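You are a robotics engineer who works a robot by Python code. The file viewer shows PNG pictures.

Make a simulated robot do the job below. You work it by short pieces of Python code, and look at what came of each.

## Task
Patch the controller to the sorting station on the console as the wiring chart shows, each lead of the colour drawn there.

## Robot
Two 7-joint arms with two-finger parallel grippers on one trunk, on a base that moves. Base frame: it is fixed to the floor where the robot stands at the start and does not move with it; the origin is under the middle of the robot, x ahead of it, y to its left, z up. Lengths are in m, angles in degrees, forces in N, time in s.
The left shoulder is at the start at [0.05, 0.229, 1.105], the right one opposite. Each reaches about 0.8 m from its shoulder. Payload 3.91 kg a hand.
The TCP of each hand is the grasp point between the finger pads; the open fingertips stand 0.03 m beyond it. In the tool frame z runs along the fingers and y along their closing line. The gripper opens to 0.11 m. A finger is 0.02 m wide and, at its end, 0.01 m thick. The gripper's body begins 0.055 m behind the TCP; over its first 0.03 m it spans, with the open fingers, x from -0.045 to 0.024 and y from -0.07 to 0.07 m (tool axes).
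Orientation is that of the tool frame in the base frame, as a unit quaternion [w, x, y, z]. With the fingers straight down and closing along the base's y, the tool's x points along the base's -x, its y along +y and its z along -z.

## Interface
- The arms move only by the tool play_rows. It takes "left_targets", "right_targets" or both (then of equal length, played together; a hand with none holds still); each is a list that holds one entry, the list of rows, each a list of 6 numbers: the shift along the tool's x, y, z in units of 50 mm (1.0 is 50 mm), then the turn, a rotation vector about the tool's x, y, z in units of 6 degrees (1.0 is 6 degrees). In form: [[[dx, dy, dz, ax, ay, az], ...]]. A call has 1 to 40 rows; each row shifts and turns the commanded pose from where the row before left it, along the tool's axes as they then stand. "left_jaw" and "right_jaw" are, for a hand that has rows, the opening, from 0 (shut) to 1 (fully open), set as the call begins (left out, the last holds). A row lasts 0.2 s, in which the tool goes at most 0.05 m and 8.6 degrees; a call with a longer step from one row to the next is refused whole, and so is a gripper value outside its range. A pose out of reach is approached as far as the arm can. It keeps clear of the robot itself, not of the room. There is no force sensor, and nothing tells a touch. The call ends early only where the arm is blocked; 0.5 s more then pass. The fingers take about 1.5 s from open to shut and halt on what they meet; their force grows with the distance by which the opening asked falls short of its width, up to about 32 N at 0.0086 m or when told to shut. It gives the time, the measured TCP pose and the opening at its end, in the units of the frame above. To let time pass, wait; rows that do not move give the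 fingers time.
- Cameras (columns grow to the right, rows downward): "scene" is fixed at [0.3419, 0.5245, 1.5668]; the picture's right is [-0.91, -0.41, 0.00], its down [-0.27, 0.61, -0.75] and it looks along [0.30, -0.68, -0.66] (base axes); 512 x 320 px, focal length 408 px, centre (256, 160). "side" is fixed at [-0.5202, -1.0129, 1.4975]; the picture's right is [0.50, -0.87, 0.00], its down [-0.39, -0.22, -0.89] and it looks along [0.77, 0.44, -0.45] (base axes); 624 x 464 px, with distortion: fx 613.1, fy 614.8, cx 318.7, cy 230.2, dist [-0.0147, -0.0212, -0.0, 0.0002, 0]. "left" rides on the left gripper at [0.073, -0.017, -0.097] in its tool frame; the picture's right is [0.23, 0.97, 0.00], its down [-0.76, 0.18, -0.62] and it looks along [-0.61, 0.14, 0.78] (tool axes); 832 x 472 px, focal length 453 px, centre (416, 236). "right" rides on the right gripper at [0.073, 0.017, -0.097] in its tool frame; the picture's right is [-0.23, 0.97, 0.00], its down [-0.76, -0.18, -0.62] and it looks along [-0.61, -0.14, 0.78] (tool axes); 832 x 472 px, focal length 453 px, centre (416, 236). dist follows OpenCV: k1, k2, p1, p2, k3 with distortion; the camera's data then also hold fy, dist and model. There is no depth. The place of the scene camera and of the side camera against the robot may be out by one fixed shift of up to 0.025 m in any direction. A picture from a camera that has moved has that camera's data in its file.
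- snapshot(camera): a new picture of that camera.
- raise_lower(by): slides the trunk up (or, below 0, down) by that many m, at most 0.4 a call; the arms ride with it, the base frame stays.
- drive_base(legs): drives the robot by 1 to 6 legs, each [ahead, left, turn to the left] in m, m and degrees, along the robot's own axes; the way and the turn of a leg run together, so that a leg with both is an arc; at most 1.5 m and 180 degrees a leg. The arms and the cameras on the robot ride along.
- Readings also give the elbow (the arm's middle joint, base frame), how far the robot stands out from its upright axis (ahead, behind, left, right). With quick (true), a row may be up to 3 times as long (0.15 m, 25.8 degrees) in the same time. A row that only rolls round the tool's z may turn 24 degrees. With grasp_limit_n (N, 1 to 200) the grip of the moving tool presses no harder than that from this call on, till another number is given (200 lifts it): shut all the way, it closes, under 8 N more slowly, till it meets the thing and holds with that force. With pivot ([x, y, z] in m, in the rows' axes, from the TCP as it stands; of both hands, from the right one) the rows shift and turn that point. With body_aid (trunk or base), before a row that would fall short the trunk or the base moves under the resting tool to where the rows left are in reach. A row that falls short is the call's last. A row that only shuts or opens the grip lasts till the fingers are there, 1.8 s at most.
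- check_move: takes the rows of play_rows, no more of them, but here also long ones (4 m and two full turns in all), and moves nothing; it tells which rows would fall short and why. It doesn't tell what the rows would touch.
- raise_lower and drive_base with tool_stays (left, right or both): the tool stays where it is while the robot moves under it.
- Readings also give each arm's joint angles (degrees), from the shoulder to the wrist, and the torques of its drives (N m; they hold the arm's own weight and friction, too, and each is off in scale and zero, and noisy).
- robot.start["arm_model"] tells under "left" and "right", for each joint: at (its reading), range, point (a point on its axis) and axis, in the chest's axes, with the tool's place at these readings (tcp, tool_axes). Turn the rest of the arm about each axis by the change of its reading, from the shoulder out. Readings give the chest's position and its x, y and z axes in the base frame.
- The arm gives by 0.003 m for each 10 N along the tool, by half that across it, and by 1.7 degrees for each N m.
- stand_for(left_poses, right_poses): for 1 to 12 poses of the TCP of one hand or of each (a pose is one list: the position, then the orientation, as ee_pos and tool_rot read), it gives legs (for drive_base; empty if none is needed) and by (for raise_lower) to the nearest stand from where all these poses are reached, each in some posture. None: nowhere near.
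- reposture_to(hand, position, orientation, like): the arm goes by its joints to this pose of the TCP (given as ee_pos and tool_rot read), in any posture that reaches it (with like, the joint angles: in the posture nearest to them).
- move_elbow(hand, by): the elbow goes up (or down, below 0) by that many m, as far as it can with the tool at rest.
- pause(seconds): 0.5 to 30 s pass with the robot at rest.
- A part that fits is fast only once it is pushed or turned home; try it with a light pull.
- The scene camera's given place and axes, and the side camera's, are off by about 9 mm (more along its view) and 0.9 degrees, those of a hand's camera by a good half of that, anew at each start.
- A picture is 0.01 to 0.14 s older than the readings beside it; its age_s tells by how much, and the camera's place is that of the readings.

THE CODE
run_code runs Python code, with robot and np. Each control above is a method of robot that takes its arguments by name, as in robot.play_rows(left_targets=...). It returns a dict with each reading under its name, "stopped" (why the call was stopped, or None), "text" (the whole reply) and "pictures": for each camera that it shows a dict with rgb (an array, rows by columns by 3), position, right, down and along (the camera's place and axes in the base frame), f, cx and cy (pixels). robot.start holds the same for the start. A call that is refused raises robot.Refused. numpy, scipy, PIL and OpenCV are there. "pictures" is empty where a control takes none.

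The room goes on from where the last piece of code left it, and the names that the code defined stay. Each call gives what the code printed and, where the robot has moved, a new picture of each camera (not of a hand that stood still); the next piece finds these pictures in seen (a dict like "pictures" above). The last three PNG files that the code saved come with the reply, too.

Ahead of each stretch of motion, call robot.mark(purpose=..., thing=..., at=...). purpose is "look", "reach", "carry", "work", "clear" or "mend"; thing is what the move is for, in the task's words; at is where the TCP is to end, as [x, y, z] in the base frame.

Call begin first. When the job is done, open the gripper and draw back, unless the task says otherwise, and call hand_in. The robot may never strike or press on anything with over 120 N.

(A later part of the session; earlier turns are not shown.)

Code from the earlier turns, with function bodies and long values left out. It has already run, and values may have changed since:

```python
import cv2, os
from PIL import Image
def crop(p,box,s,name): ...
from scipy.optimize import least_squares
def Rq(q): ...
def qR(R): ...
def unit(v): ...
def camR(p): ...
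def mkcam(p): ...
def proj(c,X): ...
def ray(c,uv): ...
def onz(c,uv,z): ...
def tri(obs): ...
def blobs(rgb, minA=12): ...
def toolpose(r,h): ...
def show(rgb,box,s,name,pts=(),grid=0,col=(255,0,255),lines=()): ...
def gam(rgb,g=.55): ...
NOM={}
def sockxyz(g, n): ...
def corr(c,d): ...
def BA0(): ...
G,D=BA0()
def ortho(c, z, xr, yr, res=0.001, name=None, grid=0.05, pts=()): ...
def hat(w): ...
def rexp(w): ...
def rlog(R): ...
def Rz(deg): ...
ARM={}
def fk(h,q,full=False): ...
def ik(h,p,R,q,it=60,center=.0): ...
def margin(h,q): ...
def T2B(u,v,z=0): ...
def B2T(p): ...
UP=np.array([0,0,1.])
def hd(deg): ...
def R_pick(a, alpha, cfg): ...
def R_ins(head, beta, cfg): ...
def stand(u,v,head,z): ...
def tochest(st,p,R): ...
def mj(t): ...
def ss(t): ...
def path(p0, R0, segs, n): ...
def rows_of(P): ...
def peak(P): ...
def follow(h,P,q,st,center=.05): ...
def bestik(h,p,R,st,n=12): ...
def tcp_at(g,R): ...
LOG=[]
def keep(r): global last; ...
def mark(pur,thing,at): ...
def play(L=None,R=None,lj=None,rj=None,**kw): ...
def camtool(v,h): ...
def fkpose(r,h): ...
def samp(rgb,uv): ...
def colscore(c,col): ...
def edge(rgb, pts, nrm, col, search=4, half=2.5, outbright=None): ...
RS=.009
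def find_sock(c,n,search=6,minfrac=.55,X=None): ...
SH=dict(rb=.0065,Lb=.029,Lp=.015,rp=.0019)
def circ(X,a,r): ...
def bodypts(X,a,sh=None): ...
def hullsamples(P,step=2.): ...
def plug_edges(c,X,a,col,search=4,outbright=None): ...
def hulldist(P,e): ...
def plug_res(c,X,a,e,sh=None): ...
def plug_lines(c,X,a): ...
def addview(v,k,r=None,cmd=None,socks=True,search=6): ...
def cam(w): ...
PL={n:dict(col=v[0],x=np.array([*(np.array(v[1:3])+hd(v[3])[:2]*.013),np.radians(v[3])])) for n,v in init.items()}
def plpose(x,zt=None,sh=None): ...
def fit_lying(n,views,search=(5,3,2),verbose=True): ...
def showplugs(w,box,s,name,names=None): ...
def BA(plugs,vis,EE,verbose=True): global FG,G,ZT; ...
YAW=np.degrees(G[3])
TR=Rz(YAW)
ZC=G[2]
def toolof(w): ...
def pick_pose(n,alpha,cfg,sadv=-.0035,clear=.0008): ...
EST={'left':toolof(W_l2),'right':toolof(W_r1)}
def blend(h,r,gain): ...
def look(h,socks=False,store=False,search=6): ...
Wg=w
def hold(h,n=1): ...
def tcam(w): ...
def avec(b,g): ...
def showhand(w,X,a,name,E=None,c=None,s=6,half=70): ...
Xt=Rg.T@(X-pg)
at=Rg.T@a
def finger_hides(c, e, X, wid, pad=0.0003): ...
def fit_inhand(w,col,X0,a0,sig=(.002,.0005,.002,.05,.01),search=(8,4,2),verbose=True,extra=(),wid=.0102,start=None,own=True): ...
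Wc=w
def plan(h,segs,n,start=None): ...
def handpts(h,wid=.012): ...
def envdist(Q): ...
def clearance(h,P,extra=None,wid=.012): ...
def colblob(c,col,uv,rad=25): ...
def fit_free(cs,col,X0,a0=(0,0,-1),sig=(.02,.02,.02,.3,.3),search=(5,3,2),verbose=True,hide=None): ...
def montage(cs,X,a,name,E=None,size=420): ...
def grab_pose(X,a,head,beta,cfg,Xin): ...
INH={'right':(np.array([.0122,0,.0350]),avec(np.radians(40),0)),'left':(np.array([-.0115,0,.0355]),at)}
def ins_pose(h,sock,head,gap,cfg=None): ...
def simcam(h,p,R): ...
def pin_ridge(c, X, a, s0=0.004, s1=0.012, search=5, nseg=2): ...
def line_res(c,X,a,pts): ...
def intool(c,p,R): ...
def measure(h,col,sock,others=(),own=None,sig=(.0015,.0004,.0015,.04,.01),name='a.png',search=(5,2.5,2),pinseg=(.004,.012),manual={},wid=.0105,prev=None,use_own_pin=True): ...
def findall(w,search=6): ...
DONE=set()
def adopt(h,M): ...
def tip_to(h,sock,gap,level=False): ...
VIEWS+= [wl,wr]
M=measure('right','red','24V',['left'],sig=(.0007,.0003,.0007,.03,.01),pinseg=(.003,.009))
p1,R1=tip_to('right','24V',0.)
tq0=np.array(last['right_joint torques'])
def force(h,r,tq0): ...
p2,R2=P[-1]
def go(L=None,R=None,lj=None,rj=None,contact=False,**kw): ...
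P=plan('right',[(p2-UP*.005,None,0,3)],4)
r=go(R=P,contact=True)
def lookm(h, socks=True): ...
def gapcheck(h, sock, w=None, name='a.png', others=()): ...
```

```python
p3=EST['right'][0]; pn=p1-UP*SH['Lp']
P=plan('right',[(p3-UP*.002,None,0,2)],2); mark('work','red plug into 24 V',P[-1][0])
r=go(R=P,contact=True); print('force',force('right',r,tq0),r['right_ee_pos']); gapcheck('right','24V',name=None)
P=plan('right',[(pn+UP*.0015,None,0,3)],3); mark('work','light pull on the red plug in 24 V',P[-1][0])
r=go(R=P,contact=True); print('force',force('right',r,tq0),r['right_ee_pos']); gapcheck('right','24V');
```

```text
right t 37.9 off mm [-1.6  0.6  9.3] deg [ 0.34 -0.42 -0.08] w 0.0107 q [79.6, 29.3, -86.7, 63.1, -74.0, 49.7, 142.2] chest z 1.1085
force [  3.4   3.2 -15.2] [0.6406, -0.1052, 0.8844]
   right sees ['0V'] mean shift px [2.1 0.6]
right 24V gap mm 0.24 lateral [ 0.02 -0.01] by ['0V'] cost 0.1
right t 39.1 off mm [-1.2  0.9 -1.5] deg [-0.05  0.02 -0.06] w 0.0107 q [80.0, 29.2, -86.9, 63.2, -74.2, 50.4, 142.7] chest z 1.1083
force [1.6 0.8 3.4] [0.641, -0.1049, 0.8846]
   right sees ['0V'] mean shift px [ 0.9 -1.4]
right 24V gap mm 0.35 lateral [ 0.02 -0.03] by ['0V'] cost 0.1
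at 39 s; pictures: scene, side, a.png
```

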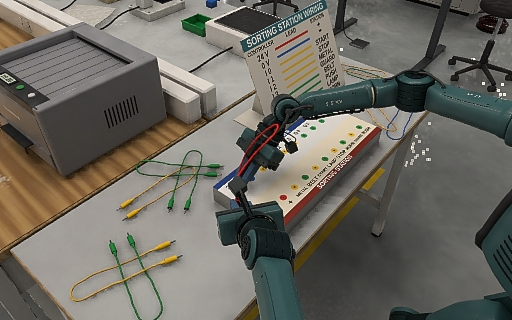

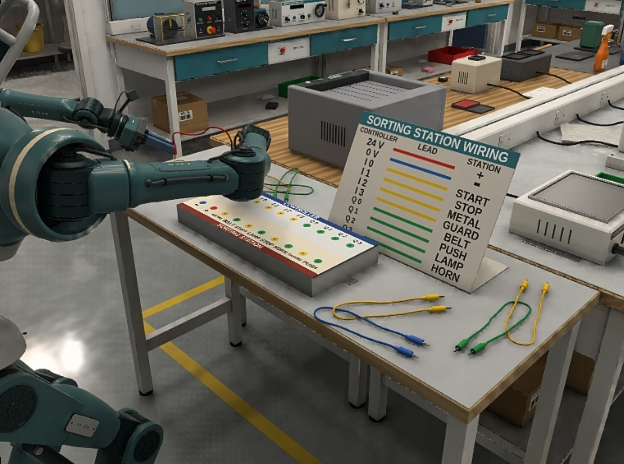

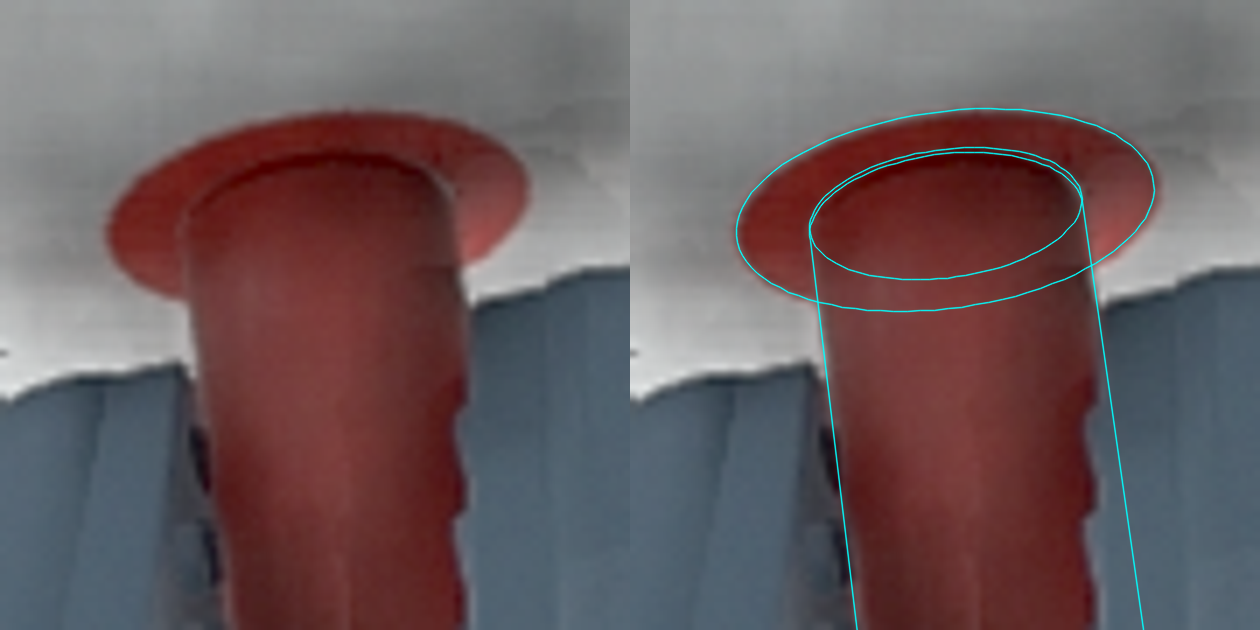

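```python
DONE.add('24V'); INH0=dict(INH)
pr,Rr=EST['right']; pv,Rv=ins_pose('right',T2B(-.02,.02,.92),80,0)
pa,Ra=ins_pose('left',T2B(-.06,.50,.90),-35,0)
n=17
PR=plan('right',[(pr-UP*.0015,None,0,2),(pr-hd(78+YAW)*.035+UP*.012,None,3,8),(pv,Rv,6,17)],n); PLf=plan('left',[(pa,Ra,0,11)],n)
print(len(PR),len(PLf),clearance('right',PR),clearance('left',PLf,INH['left'][0]+INH['left'][1]*SH['Lp']))
print(robot.check_move(right_targets=[rows_of(PR)],left_targets=[rows_of(PLf)])['text'])
mark('clear','red plug in 24 V',pv)
r=go(L=PLf,R=PR,rj=.03)
```

```text
18 18 {('finger', 'console'): (5.0, 3)} {}
every row is in reach
left t 43.5 off mm [ 0.8  1.2 -0.4] deg [0.05 0.12 0.2 ] w 0.0102 q [71.5, 57.6, -79.9, 84.0, -55.1, 31.8, -51.6] chest z 1.1084
right t 43.5 off mm [0.5 1.1 1. ] deg [ 0.32  0.05 -0.03] w 0.0295 q [83.6, 64.4, -82.5, 94.0, -68.6, 60.7, 139.1] chest z 1.1084
at 44 s; pictures: scene, right, left, side
```

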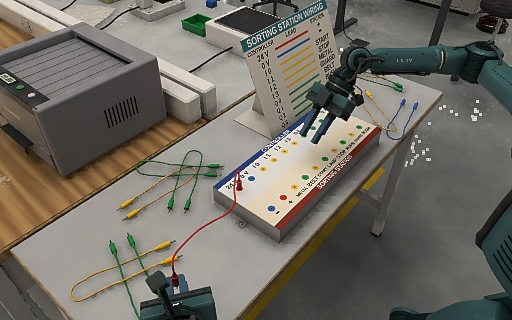

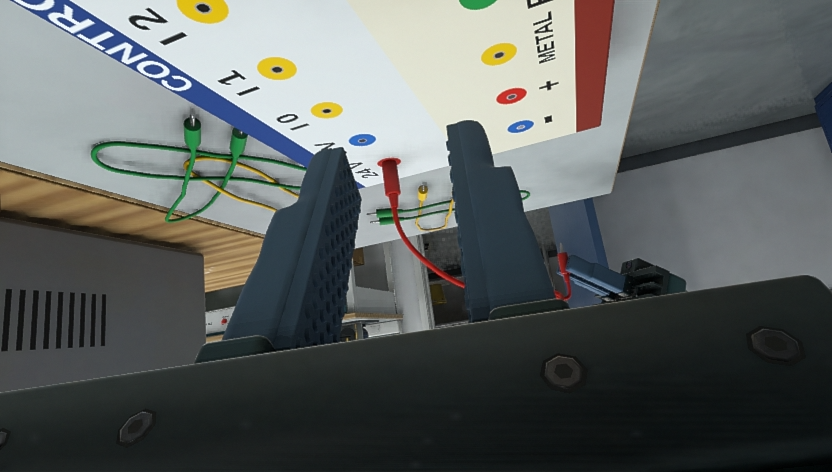

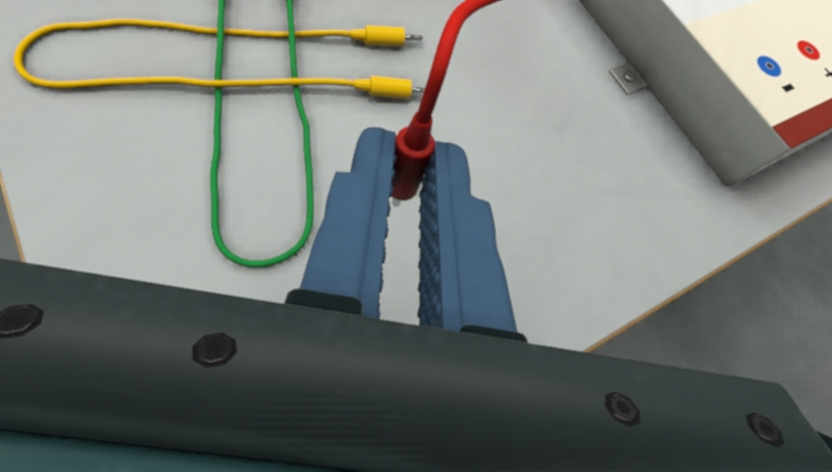

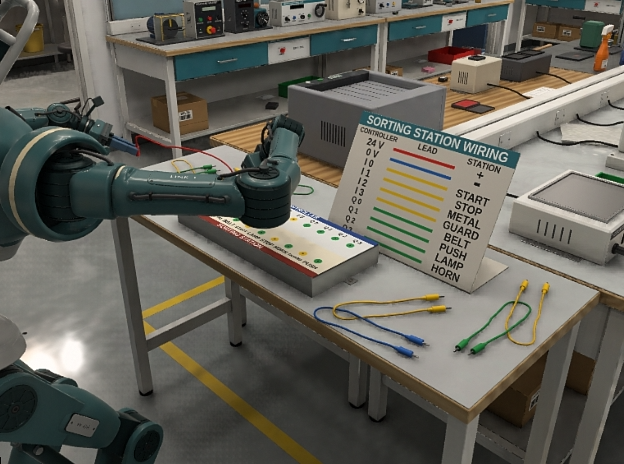

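```python
X1,a1,E=fit_inhand(Wg,'red',Xt,at,sig=(.003,.003,.003,.01,.05),wid=.034)
X1,a1,E=fit_inhand(Wc,'red',Xt,at,sig=(.001,.0005,.001,.01,.01))
wl=look('left'); X1,a1,E=fit_inhand(wl,'red',Xt,at,sig=(.001,.0005,.001,.02,.01))
INH['left']=(X1*[1,0,1],unit(a1*[1,0,1]))
pf,Rf=ins_pose('left','+',-30,SH['Lp']+.004)
P=plan('left',[(pf+UP*.025,Rf,0,13),(pf,None,9,15)],16); print(len(P),clearance('left',P,INH['left'][0]+INH['left'][1]*SH['Lp']))
print(robot.check_move(left_targets=[rows_of(P)])['text'])
mark('carry','red lead to +',pf)
r=go(L=P)
M=measure('left','red','+',['right'])
```

```text
in hand X mm [-13.8   -0.78  38.71] beta,gam [-62.9  -0.3] sd [0.26 0.05 0.38] [0.4 0.1] tip [-26.71  -0.86  45.31] [(97, 0.1)]
in hand X mm [-11.91  -0.54  35.8 ] beta,gam [-62.   -0.1] sd [0.4  0.11 0.62] [0.5 0.4] tip [-24.72  -0.57  42.6 ] [(30, 0.34)]
in hand X mm [-12.    -0.44  35.96] beta,gam [-61.9  -0.3] sd [0.48 0.12 0.71] [0.6 0.3] tip [-24.79  -0.5   42.8 ] [(35, 0.29)]
17 {('pin', 'console'): (4.0, 15)}
every row is in reach
left t 47.0 off mm [-0.9  2.2  0.4] deg [-0.09  0.09 -0.3 ] w 0.0102 q [66.0, 20.4, -84.2, 99.4, -156.4, 41.8, 51.7] chest z 1.1095
   left sees ['0V', '-', 'METAL', 'BELT', 'START', 'LAMP', 'STOP'] mean shift px [-1.  -0.3]
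   right sees ['0V', 'I0', 'I1', 'I2', '+', 'METAL'] mean shift px [-1.9 -2.4]
left + tip-socket (u,v,z) mm [-0.9   1.35  4.11] sd [0.19 0.27 0.86] tilt(T) deg [-1.1  1.1] face gap 18.6
   in hand [-12.23  -0.69  35.1 ] [-63.3  -0.4] tool off [ 0.2 -0.5 -0.2] edges 24 pins [[], [(113, np.float64(1.03), -0.1), (137, np.float64(1.03), -0.0)]]
at 47 s; pictures: scene, left, side, a.png
```

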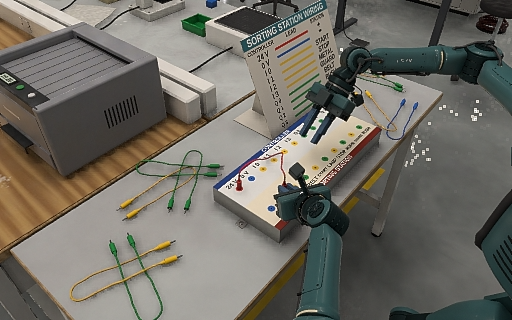

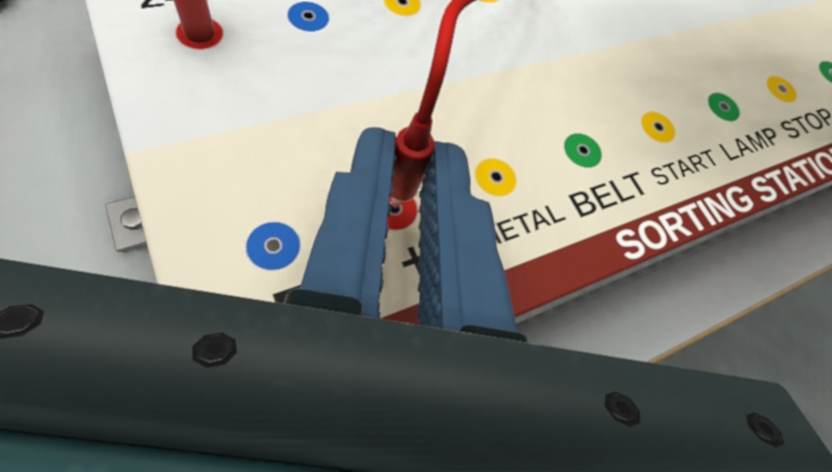

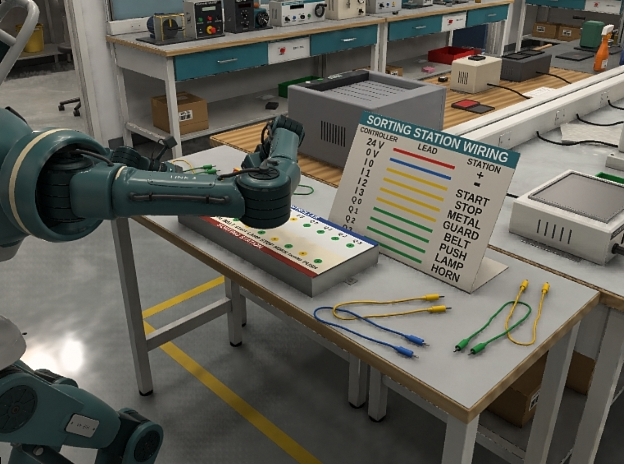

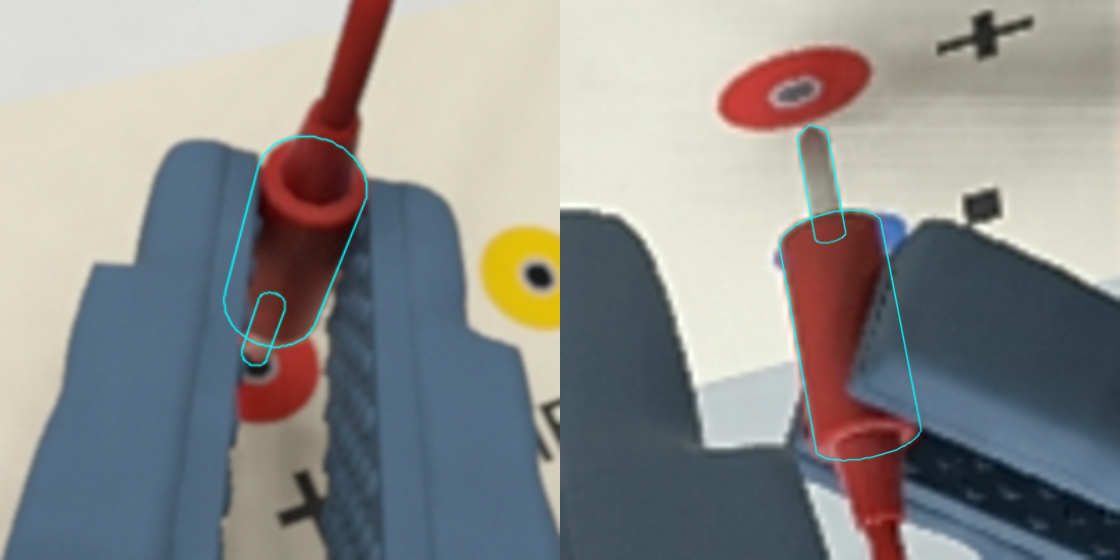

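```python
import inspect
def measure(h,col,sock,others=(),own=None,sig=(.0015,.0004,.0015,.04,.01),name='a.png',search=(5,2.5,2),pinseg=(.004,.012),manual={},wid=.0105,prev=None,use_own_pin=True,other_edges=True):
    ws=[own or look(h,socks=True,search=8)]+[o if isinstance(o,dict) else look(o,socks=True) for o in others]; m=len(ws)
    X0,a0=prev or INH[h]; y0=np.r_[X0,np.arctan2(a0[0],a0[2]),np.arcsin(a0[1])]; x=np.r_[y0,np.zeros(6*m)]; sig=np.array(sig)
    def state(x):
        cs=[];tp=None
        for i,w in enumerate(ws):
            c1=corr(w['c'],x[5+6*i:11+6*i]); cs.append(corr(c1,D[w['k']]))
            if i==0: R=c1['R']@NOM[h][1].T; tp=(c1['t']-R@NOM[h][0],R)
        return cs,tp,tp[0]+tp[1]@x[:3],tp[1]@avec(*x[3:5])
    E=[np.zeros((0,2))]*m; PN=[[]]*m
    def f(x):
        cs,tp,X,a=state(x); r=[(x[:5]-y0)/sig]; rb=[np.zeros(0)]
        for i,w in enumerate(ws):
            r.append(x[5+6*i:11+6*i]/([.0012]*3+[.004]*3 if w['k'] in NOM else [.0003]*3+[.0002]*3))
            for n,s in w['socks'].items(): rb.append((proj(cs[i],sockxyz(G,n))-s[0])/(.2 if s[2]>.8 else .5)) if len(w['socks'])>3 and started else r.append((proj(cs[i],sockxyz(G,n))-s[0])/(.2 if s[2]>.8 else .5))
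            rb.append(plug_res(cs[i],X,a,E[i])/.8); rb.append(line_res(cs[i],X,a,[q[0] for q in PN[i]])/.25)
            if w['k'] in manual: r.append(line_res(cs[i],X,a,manual[w['k']])/.3)
        rb=np.concatenate(rb); return np.concatenate(r+[np.sign(rb)*np.sqrt(np.log1p(rb*rb))])
    xs=[.001]*3+[.03]*2+([.001]*3+[.004]*3)*m; started=False
    x=least_squares(f,x,x_scale=xs).x; started=True
    for s in search:
        cs,tp,X,a=state(x); E=[];PN=[]
        for i,c in enumerate(cs):
            e=plug_edges(c,X,a,col,search=s) if (i==0 or other_edges) else np.zeros((0,2))
            if len(e): e=e[~finger_hides(intool(c,*tp),e,x[:3]-avec(*x[3:5])*.01,wid)]
            E.append(e); PN.append(pin_ridge(c,X,a,*pinseg,search=s) if (i>0 or (x[3]>0 and use_own_pin)) else [])
        o=least_squares(f,x,x_scale=xs); x=o.x
    cs,tp,X,a=state(x); cov=np.linalg.inv(o.jac.T@o.jac); S_=sockxyz(G,sock)
    tipf=lambda x:(lambda s:s[2]+s[3]*SH['Lp'])(state(x))
    Jt=np.array([(tipf(x+np.eye(len(x))[i]*1e-5)-tipf(x))/1e-5 for i in range(len(x))]).T; sd=np.sqrt(np.diag(TR.T@Jt@cov@Jt.T@TR))
    tip=tipf(x)
    print(h,sock,'tip-socket (u,v,z) mm',(TR.T@(tip-S_)*1e3).round(2),'sd',(sd*1e3).round(2),'tilt(T) deg',np.degrees(TR.T@a)[:2].round(1))
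    print('   in hand',(x[:3]*1e3).round(2),np.degrees(x[3:5]).round(1),'tool off',((tp[0]-EST[h][0])*1e3).round(1),'edges',[len(e) for e in E],'pins',[[(q[1],float(q[2]),round(float(line_res(cs[i],X,a,[q[0]])[0]),2)) for q in PN[i]] for i in range(m)])
    if name: montage(cs,X,a,name,size=560 if m<3 else 450)
    return dict(X=X,a=a,tip=tip,tp=tp,inh=(x[:3].copy(),avec(*x[3:5])),ws=ws,cs=cs,sd=sd)
M=measure('left','red','+',[M['ws'][1]],own=M['ws'][0],name=None)
adopt('left',M); VIEWS+=M['ws']
def mv(h,P,**kw): return go(**{'L' if h=='left' else 'R':P},**kw)
z0=last['left_ee_pos'][2]; tq0=np.array(last['left_joint torques'])
p1,R1=tip_to('left','+',0.,level=.6)
P=plan('left',[(p1+UP*.002,R1,0,2.5),(p1-UP*.005,None,1.5,5)],5)
mark('work','red plug into +',p1-UP*SH['Lp'])
r=mv('left',P,contact=True); print('force',force('left',r,tq0),'drop',z0-r['left_ee_pos'][2],'asked',P[0][0][2]-P[-1][0][2])
wl=lookm('left'); wr=look('right',socks=True)
M2=measure('left','red','+',[wr],own=wl,sig=(.0007,.0003,.0007,.02,.01),pinseg=(.002,.005))
```

```text
left + tip-socket (u,v,z) mm [-0.95  1.37  4.12] sd [0.15 0.26 0.15] tilt(T) deg [-1.4  1.2]
   in hand [-12.26  -0.69  35.14] [-63.6  -0.3] tool off [ 0.2 -0.5 -0.1] edges [24, 54] pins [[], [(114, 1.03, -0.12), (138, 1.03, 0.02)]]
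left t 48.3 off mm [1.  1.1 0.7] deg [ 0.11 -0.23  0.26] w 0.0102 q [63.8, 20.1, -83.7, 98.7, -159.7, 40.9, 52.5] chest z 1.1095
force [-1.1  0.4 -2.1] drop 0.009299999999999975 asked 0.009577450612547778
   left sees ['-', 'METAL', 'BELT', 'START', 'LAMP', 'STOP'] mean shift px [-1.2  0.1]
   right sees ['I0', 'I1', 'I2', '+', 'METAL'] mean shift px [-2.3 -2.6]
left + tip-socket (u,v,z) mm [-0.14  0.82 -4.31] sd [0.18 0.27 0.14] tilt(T) deg [-1.   1.5]
   in hand [-12.28  -0.76  34.85] [-64.4  -0.7] tool off [0.1 0.1 0.6] edges [19, 55] pins [[], [(76, 1.14, -0.57), (151, 1.01, 0.02)]]
at 48 s; pictures: scene, left, side, a.png
```

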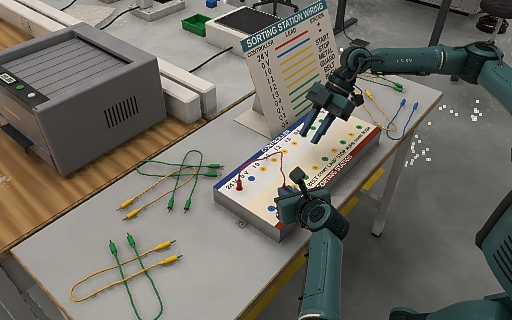

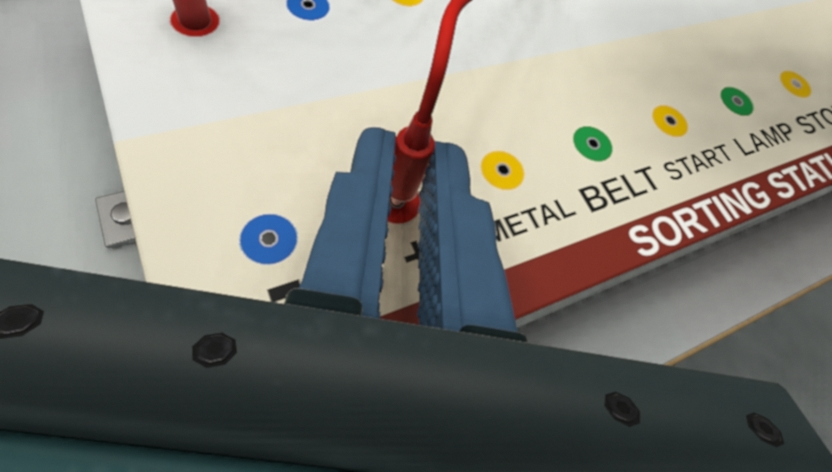

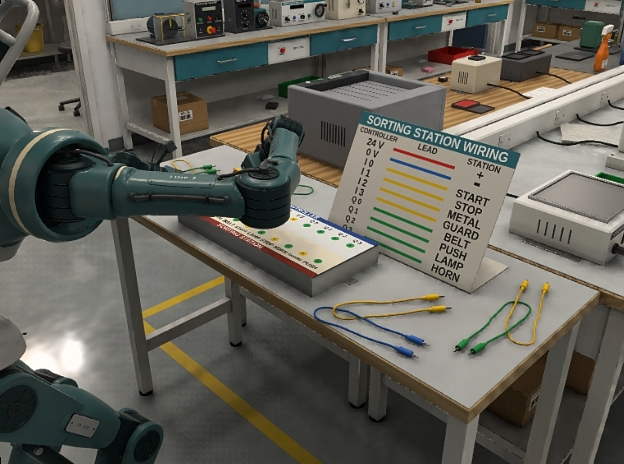

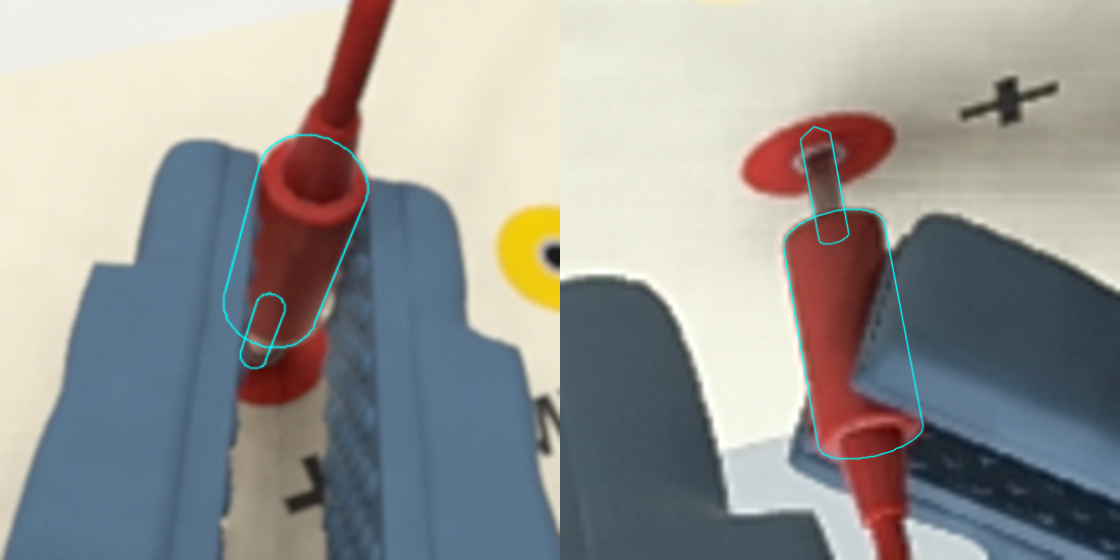

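```python
def sidegap(sock,w,name='b.png'):
    # the socket's rim and a flush plug's outline drawn into another camera's picture
    c=cam(w); so=dict(w['socks']); s=find_sock(c,sock,5,minfrac=.3)
    if s: so[sock]=s
    o=least_squares(lambda d:np.concatenate([d/([.0012]*3+[.004]*3)]+[(proj(corr(corr(w['c'],d),D[w['k']]),sockxyz(G,n))-q[0])/(.25 if q[2]>.8 else .6) for n,q in so.items()]),np.zeros(6),x_scale=.001)
    c=corr(corr(w['c'],o.x),D[w['k']]); S_=sockxyz(G,sock); uv=proj(c,S_+UP*.012); half=int(.025*c['f']/np.linalg.norm(S_-c['t'])); b=(uv[0]-half,uv[1]-half,uv[0]+half,uv[1]+half); s=max(2,560//(2*half)); g=gam(c['rgb'],.7)
    L=[proj(c,np.vstack([q,q[:1]])) for q in(circ(S_,UP,RS),)]+plug_lines(c,S_,-UP)[:1]
    im=np.hstack([cv2.resize(show(g,b,s,None),(500,500)),cv2.resize(show(g,b,s,None,lines=L,col=(0,255,255)),(500,500))])
    if name: Image.fromarray(im).save(name)
    return im
pn=p1-UP*SH['Lp']
P=plan('left',[(pn-UP*.008,None,0,5)],6); r=mv('left',P,contact=True)
print('force',force('left',r,tq0),'drop',z0-r['left_ee_pos'][2],'full',z0-z0+M['tp'][0][2]-pn[2])
gapcheck('left','+',name=None); sidegap('+',look('right',socks=True));
```

```text
left t 49.5 off mm [0.4 0.9 7.4] deg [-0.55 -0.96  0.35] w 0.0102 q [61.6, 19.9, -83.2, 97.5, -162.4, 39.3, 52.6] chest z 1.1079
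force [  1.1  -4.  -12.9] drop 0.020100000000000007 full 0.01907745061254773
   left sees ['-', 'METAL', 'BELT', 'START', 'LAMP', 'STOP'] mean shift px [0.6 2.2]
left + gap mm 0.12 lateral [ 0.8  -0.25] by ['-', 'METAL', 'BELT', 'START', 'LAMP', 'STOP'] cost 6.0
   right sees ['0V', 'I0', 'I1', 'I2', 'METAL'] mean shift px [-4.  -1.8]
at 50 s; pictures: scene, left, side, b.png
```

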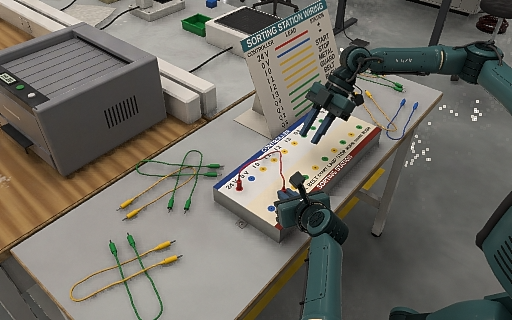

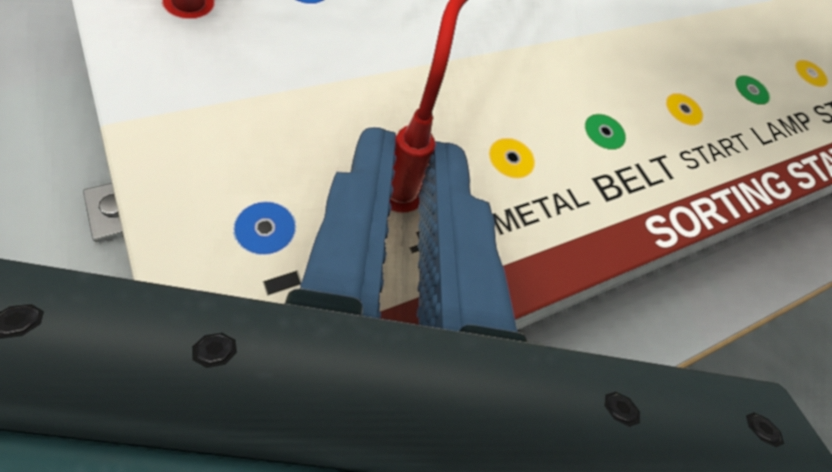

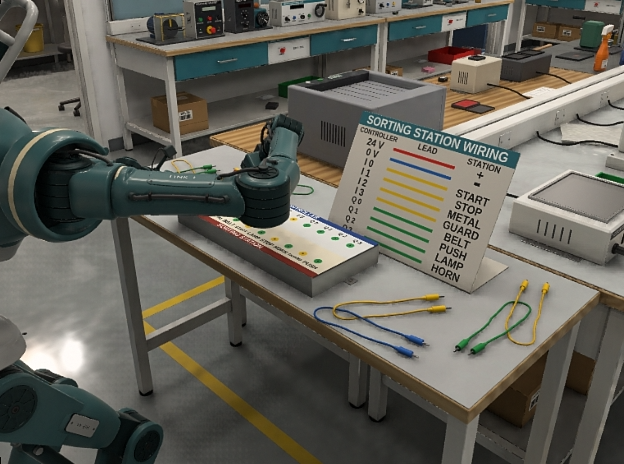

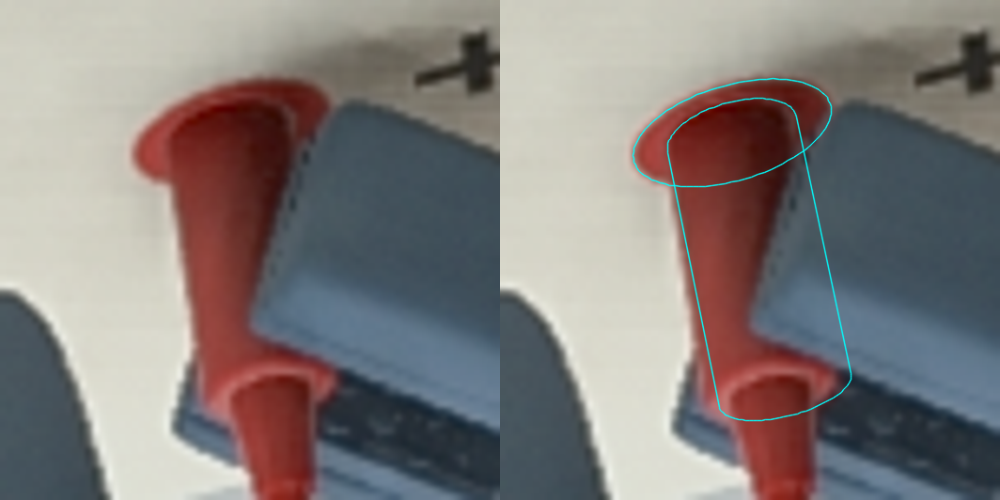

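```python
zs=last['left_ee_pos'][2]
P=plan('left',[(pn+UP*.0015,None,0,3)],3); mark('work','light pull on the red plug in +',P[-1][0]); r=mv('left',P,contact=True)
print('force',force('left',r,tq0),'rise',r['left_ee_pos'][2]-zs)
gapcheck('left','+',name=None); sidegap('+',look('right',socks=True));
```

```text
left t 50.3 off mm [ 0.4  0.9 -1.6] deg [ 0.16 -0.19  0.45] w 0.0102 q [62.2, 19.9, -83.3, 97.9, -161.0, 40.4, 52.2] chest z 1.1089
force [-2.2 -0.2 -0.4] rise 0.000500000000000056
   left sees ['-', 'METAL', 'BELT', 'START', 'LAMP', 'STOP'] mean shift px [-3.1  2.3]
left + gap mm 0.0 lateral [0.59 0.  ] by ['-', 'METAL', 'BELT', 'START', 'LAMP', 'STOP'] cost 4.4
   right sees ['0V', 'I0', 'I1', 'I2', 'METAL'] mean shift px [-2.5 -0.6]
at 50 s; pictures: scene, side, b.png
```

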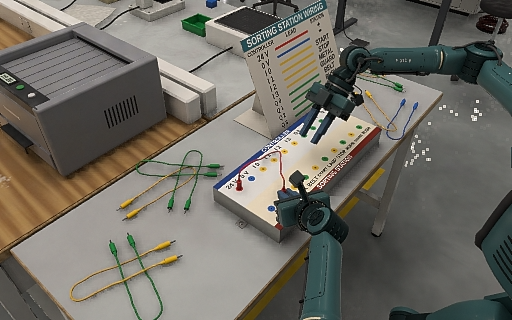

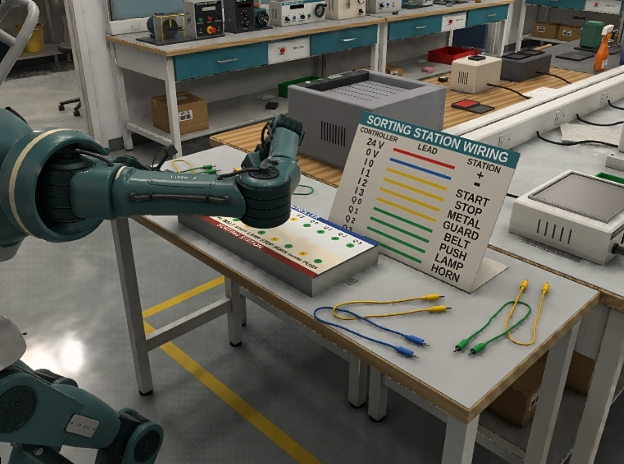

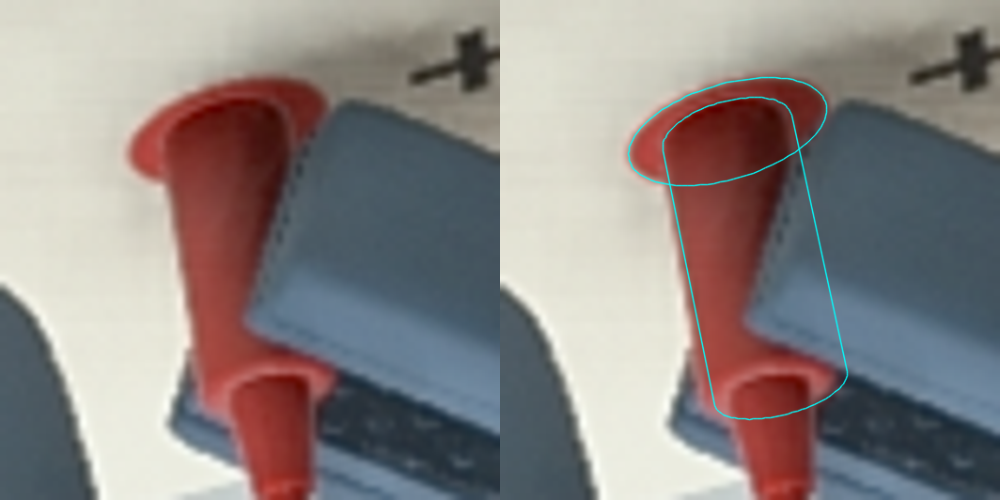

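```python
DONE.add('+')
XIN1=np.array([-.015,0,.0305])
def cur(h): return np.radians(last[h+'_joint angles'])
def curstand(): return np.array(last['chest position']),np.array(last['chest axes']).T
def sim(h,poses,q=None,st=None,n=10,start=None):
    q=cur(h) if q is None else q; st=st or curstand(); p0,R0=start or EST[h]; allP=[(p0,R0)]
    for k,ps in enumerate(poses):
        P=path(p0,R0,[(ps[0],ps[1],0,n)+tuple(ps[2:])],n); Q,E=follow(h,P,q,st,center=.06); q=Q[-1]; p0,R0=ps[:2]; allP+=P[2::2]
        print('  ',h,k,np.degrees(q).round().astype(int).tolist(),'err',E.max().round(4),'margin',round(min(margin(h,x) for x in Q)))
    return allP,q
pg,Rg=pick_pose('Ba',50,2); X,a=plpose(PL['Ba']['x']); inh=(Rg.T@(X-pg),Rg.T@a); print(inh)
def pose_for(inh,T,head,gap=0):
    X,a=inh; b=np.degrees(np.arctan2(a[0],a[2])); R=R_ins(head,abs(b),1 if b<0 else 2); R=rexp(np.cross(R@a,-UP))@R
    T=sockxyz(G,T) if isinstance(T,str) else np.asarray(T); return T+UP*gap-R@X,R
A,_=sim('right',[(pg,Rg),pose_for(inh,[.36,-.58,1.24],85),pose_for(inh,T2B(-.09,-.07,1.26),80),pose_for(inh,'0V',80)])
print(robot.check_move(right_targets=[rows_of(A)])['text'])
inl=(XIN1,avec(np.radians(-58),0))
A,_=sim('left',[pose_for(inl,T2B(-.17,.05,.94),-45),pose_for(inl,T2B(-.09,-.03,.92),-45),pose_for(inl,T2B(-.09,.23,.92),-38),pose_for(inl,'-',-38)])
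print(robot.check_move(left_targets=[rows_of(A)])['text'])
```

```text
(array([0.0044, 0.    , 0.0393]), array([0.6428, 0.    , 0.766 ]))
   right 0 [66, 92, -96, 92, -142, 75, 117] err 0.0 margin 22
   right 1 [143, 51, -117, 3, -55, 115, 83] err 0.1175 margin 0
   right 2 [142, 61, -101, 73, -45, 101, 144] err 0.1153 margin 0
   right 3 [88, 37, -102, 67, -56, 46, 131] err 0.0 margin 14
right hand would fall short: row 9, 10, 11, 12, 19, 20 (row 9: joint 6 at its end (1 is at the shoulder); short by 0.024 m and 5.0 degrees; another posture of the arm reaches the last pose; with body_aid the robot looks for a place from which the rows are in reach)
   left 0 [68, 9, -78, 114, -146, 61, 44] err 0.0 margin 4
   left 1 [76, -7, -86, 85, -141, 46, 44] err 0.0 margin 16
   left 2 [76, 35, -84, 109, -129, 38, 33] err 0.0 margin 16
   left 3 [66, 26, -82, 95, -133, 34, 25] err 0.0 margin 31
every row is in reach
at 50 s; pictures: scene, side
```

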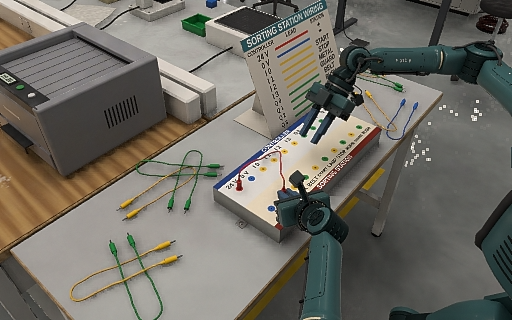

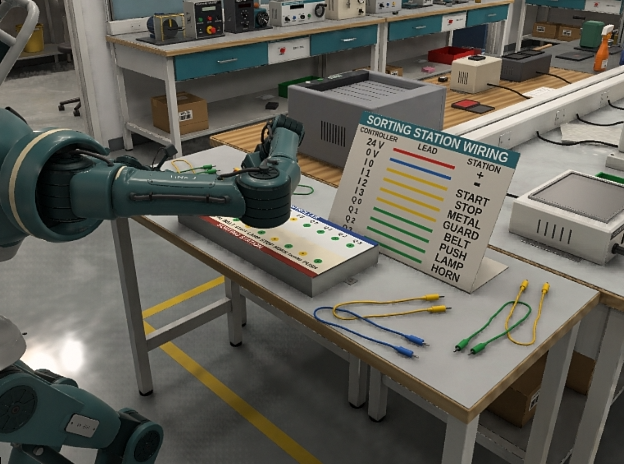

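```python
def hold_for(inh,T,head,alpha,cfg):
    R=R_pick(hd(head+YAW),alpha,cfg); return np.asarray(T)-R@inh[0],R
for hh in(-70,-45):
  A,_=sim('right',[(pg,Rg),hold_for(inh,[.37,-.58,1.27],-72,55,2),hold_for(inh,T2B(-.09,-.07,1.32),hh,55,2),pose_for(inh,'0V',80,.07),pose_for(inh,'0V',80)])
  print(robot.check_move(right_targets=[rows_of(A)])['text'])
```

```text
right 0 [66, 92, -96, 92, -142, 75, 117] err 0.0 margin 22
   right 1 [164, 60, -133, 91, -120, 115, 81] err 0.0953 margin 0
   right 2 [161, 12, -143, 73, -75, 115, 100] err 0.0226 margin 0
   right 3 [96, 38, -103, 70, -55, 51, 135] err 0.0052 margin 0
   right 4 [88, 37, -102, 67, -57, 46, 131] err 0.0 margin 37
right hand would fall short: row 13, 14, 15, 16, 17, 18, 20, 21, 22, 23, 24, 25 (row 13: joint 2, 6 at its end (1 is at the shoulder); short by 0.045 m and 0.0 degrees; another posture of the arm reaches the last pose; with body_aid the robot looks for a place from which the rows are in reach)
   right 0 [66, 92, -96, 92, -142, 75, 117] err 0.0 margin 22
   right 1 [164, 60, -133, 91, -120, 115, 81] err 0.0953 margin 0
   right 2 [160, 31, -120, 91, -91, 115, 91] err 0.0226 margin 0
   right 3 [94, 38, -100, 70, -58, 53, 136] err 0.0008 margin 0
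   right 4 [86, 37, -99, 67, -59, 47, 132] err 0.0 margin 36
right hand would fall short: row 15, 16, 17, 20, 21, 22, 23, 24, 25 (row 15: joint 2, 6 at its end (1 is at the shoulder); short by 0.022 m and 2.0 degrees; another posture of the arm reaches the last pose; with body_aid the robot looks for a place from which the rows are in reach)
at 50 s; pictures: scene, side
```

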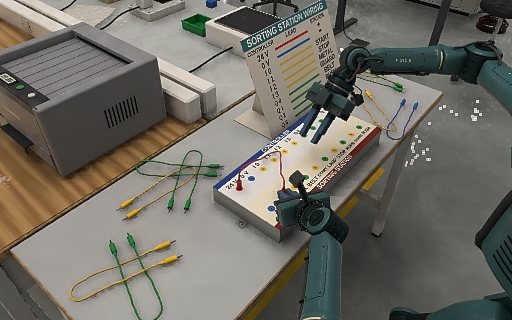

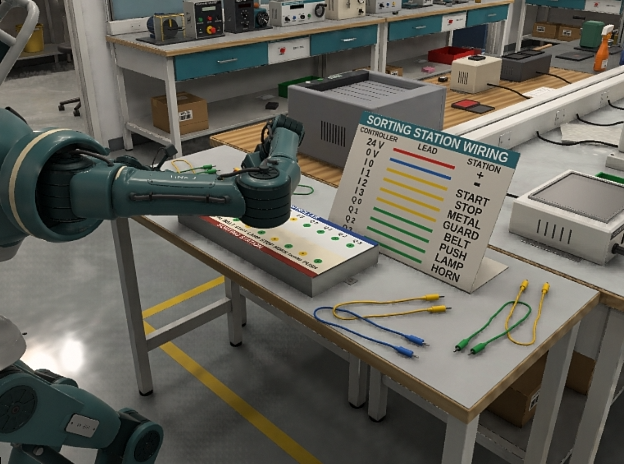

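```python
def optvia(h,qa,qb,pts,inh,st=None,st_b=None,mg=22,maxup=.05):
    st=st or curstand(); lo,hi=ARM[h]['lim'].T; n=len(pts); Ra=fk(h,qa)[1]; Rb=fk(h,qb)[1]
    def f(x):
        Q=x.reshape(n,7); r=[]; Rs=[Ra]
        for q,T in zip(Q,pts):
            p,R=fk(h,q); Rs.append(R); r.append((st[0]+st[1]@(p+R@inh[0])-T)*300)
            r.append(np.maximum(0,np.radians(mg)-np.minimum(q-lo,hi-q))*15); r.append([max(0,R[2,2]-maxup)*20])
        Rs.append(Rb); QQ=np.vstack([qa,Q,qb]); r.append((np.diff(QQ,axis=0)*.6).ravel())
        r+=[rlog(Rs[i+1]@Rs[i].T) for i in range(n+1)]
        return np.concatenate(r)
    x0=np.concatenate([qa+(qb-qa)*(i+1)/(n+1) for i in range(n)]); o=least_squares(f,x0); out=[]
    for q in o.x.reshape(n,7):
        p,R=fk(h,q); R=st[1]@R; out.append((st[0]+st[1]@p,R)); zT=TR.T@R[:,2]
        print('   via',np.degrees(q).round().astype(int).tolist(),'tool head %.0f pitch %.0f'%(np.degrees(np.arctan2(zT[1],zT[0])),np.degrees(np.arcsin(zT[2]))),'pin(T)',(TR.T@R@inh[1]).round(2))
    return out
qa=np.radians([66,92,-96,92,-142,75,117]); qb=np.radians([88,37,-102,67,-57,46,131])
via=optvia('right',qa,qb,[np.array([.38,-.57,1.24]),T2B(-.09,-.07,1.30)],inh)
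A,_=sim('right',[(pg,Rg)]+via+[pose_for(inh,'0V',80,.07),pose_for(inh,'0V',80)])
print(robot.check_move(right_targets=[rows_of(A)])['text'])
```

```text
via [114, 96, -57, 105, -102, 93, 104] tool head -3 pitch -32 pin(T) [ 0.65 -0.67 -0.35]
   via [130, 69, -69, 96, -74, 93, 137] tool head 42 pitch -38 pin(T) [ 0.63 -0.14 -0.76]
   right 0 [66, 92, -96, 92, -142, 75, 117] err 0.0 margin 22
   right 1 [82, 101, -30, 105, -97, 87, 105] err 0.0 margin 22
   right 2 [114, 65, -48, 96, -80, 100, 138] err 0.0001 margin 4
   right 3 [82, 38, -78, 70, -75, 62, 141] err 0.0 margin 16
   right 4 [76, 37, -80, 67, -75, 55, 136] err 0.0 margin 31
every row is in reach
at 50 s; pictures: scene, side
```

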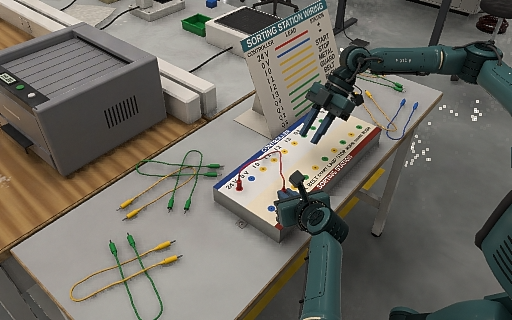

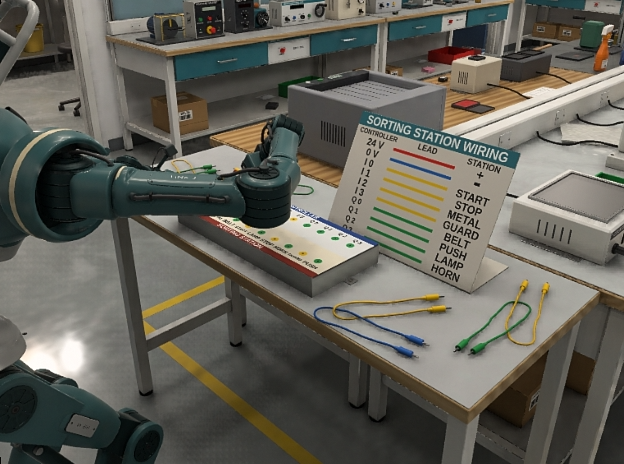

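```python
def two(segL,segR,n):
    for m in range(n,120):
        k=m/n; sc=lambda segs:[(s[0],s[1],s[2]*k,s[3]*k)+tuple(s[4:]) for s in segs]
        PLf=path(*EST['left'],sc(segL),m); PR=path(*EST['right'],sc(segR),m)
        if max(peak(PLf)[0],peak(PR)[0])<.049 and max(peak(PLf)[1],peak(PR)[1])<8.45: return PLf,PR
def pin(h): return INH[h][0]+INH[h][1]*SH['Lp']
def handgap(PLf,PR):
    A=handpts('left',.03)[0]; B=handpts('right',.03)[0]
    return round(min(np.linalg.norm((a[0]+A@a[1].T)[:,None]-(b[0]+B@b[1].T)[None],axis=2).min() for a,b in zip(PLf,PR)),3)
def chk(PLf=None,PR=None,pl=None,pr=None):
    a={}
    if PLf is not None: a['left_targets']=[rows_of(PLf)]; print('left',len(PLf)-1,'rows',clearance('left',PLf,pl))
    if PR is not None: a['right_targets']=[rows_of(PR)]; print('right',len(PR)-1,'rows',clearance('right',PR,pr))
    n=len(PLf or PR); print('hands apart',handgap(PLf or [EST['left']]*n,PR or [EST['right']]*n))
    t=robot.check_move(**a)['text']; print(t); return t=='every row is in reach'
pl,Rl=EST['left']; fl=unit(Rl[:,2]*[1,1,0])
pwl,Rwl=pose_for(inl,T2B(-.17,.05,.94),-45)
pre=pg-Rg[:,2]*.05+UP*.03
PLf,PR=two([(pl-UP*.0015,None,0,2),(pl-fl*.06+UP*.015,None,2,8),(pwl,Rwl,6,18)],[(EST['right'][0]+UP*.03,None,0,6),(pre+UP*.07,None,0,17),(None,Rg,0,19),(pre,None,13,21)],21)
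ok=chk(PLf,PR)
if ok:
    mark('reach','blue lead, first plug',pre); r=go(L=PLf,R=PR,lj=.028,rj=.032)
    w=look('right'); showplugs(w,(200,0,632,260),3,'a.png',['Ba','Bb']); fit_lying('Ba',[w],search=(10,5,2)); fit_lying('Bb',[w],search=(10,5,2))
```

```text
left 21 rows {('finger', 'console'): (4.3, 2)}
right 21 rows {}
hands apart 0.117
every row is in reach
left t 54.8 off mm [-0.2 -0.3  1.4] deg [ 0.39 -0.22  0.43] w 0.0282 q [74.3, 9.9, -83.2, 114.0, -144.6, 58.0, 50.6] chest z 1.1059
right t 54.8 off mm [ 1.1  2.  -0. ] deg [ 0.1  -0.05  0.37] w 0.0315 q [75.1, 96.1, -93.7, 103.7, -141.1, 87.9, 112.4] chest z 1.1059
Ba [ 0.3012 -0.7373] -96.2 moved [ 0.6 -0.7] [(98, 0.1)]
Bb [ 0.3439 -0.7413] -90.2 moved [ 1.6 -0.8] [(68, 0.45)]
at 55 s; pictures: scene, right, left, side, a.png
```

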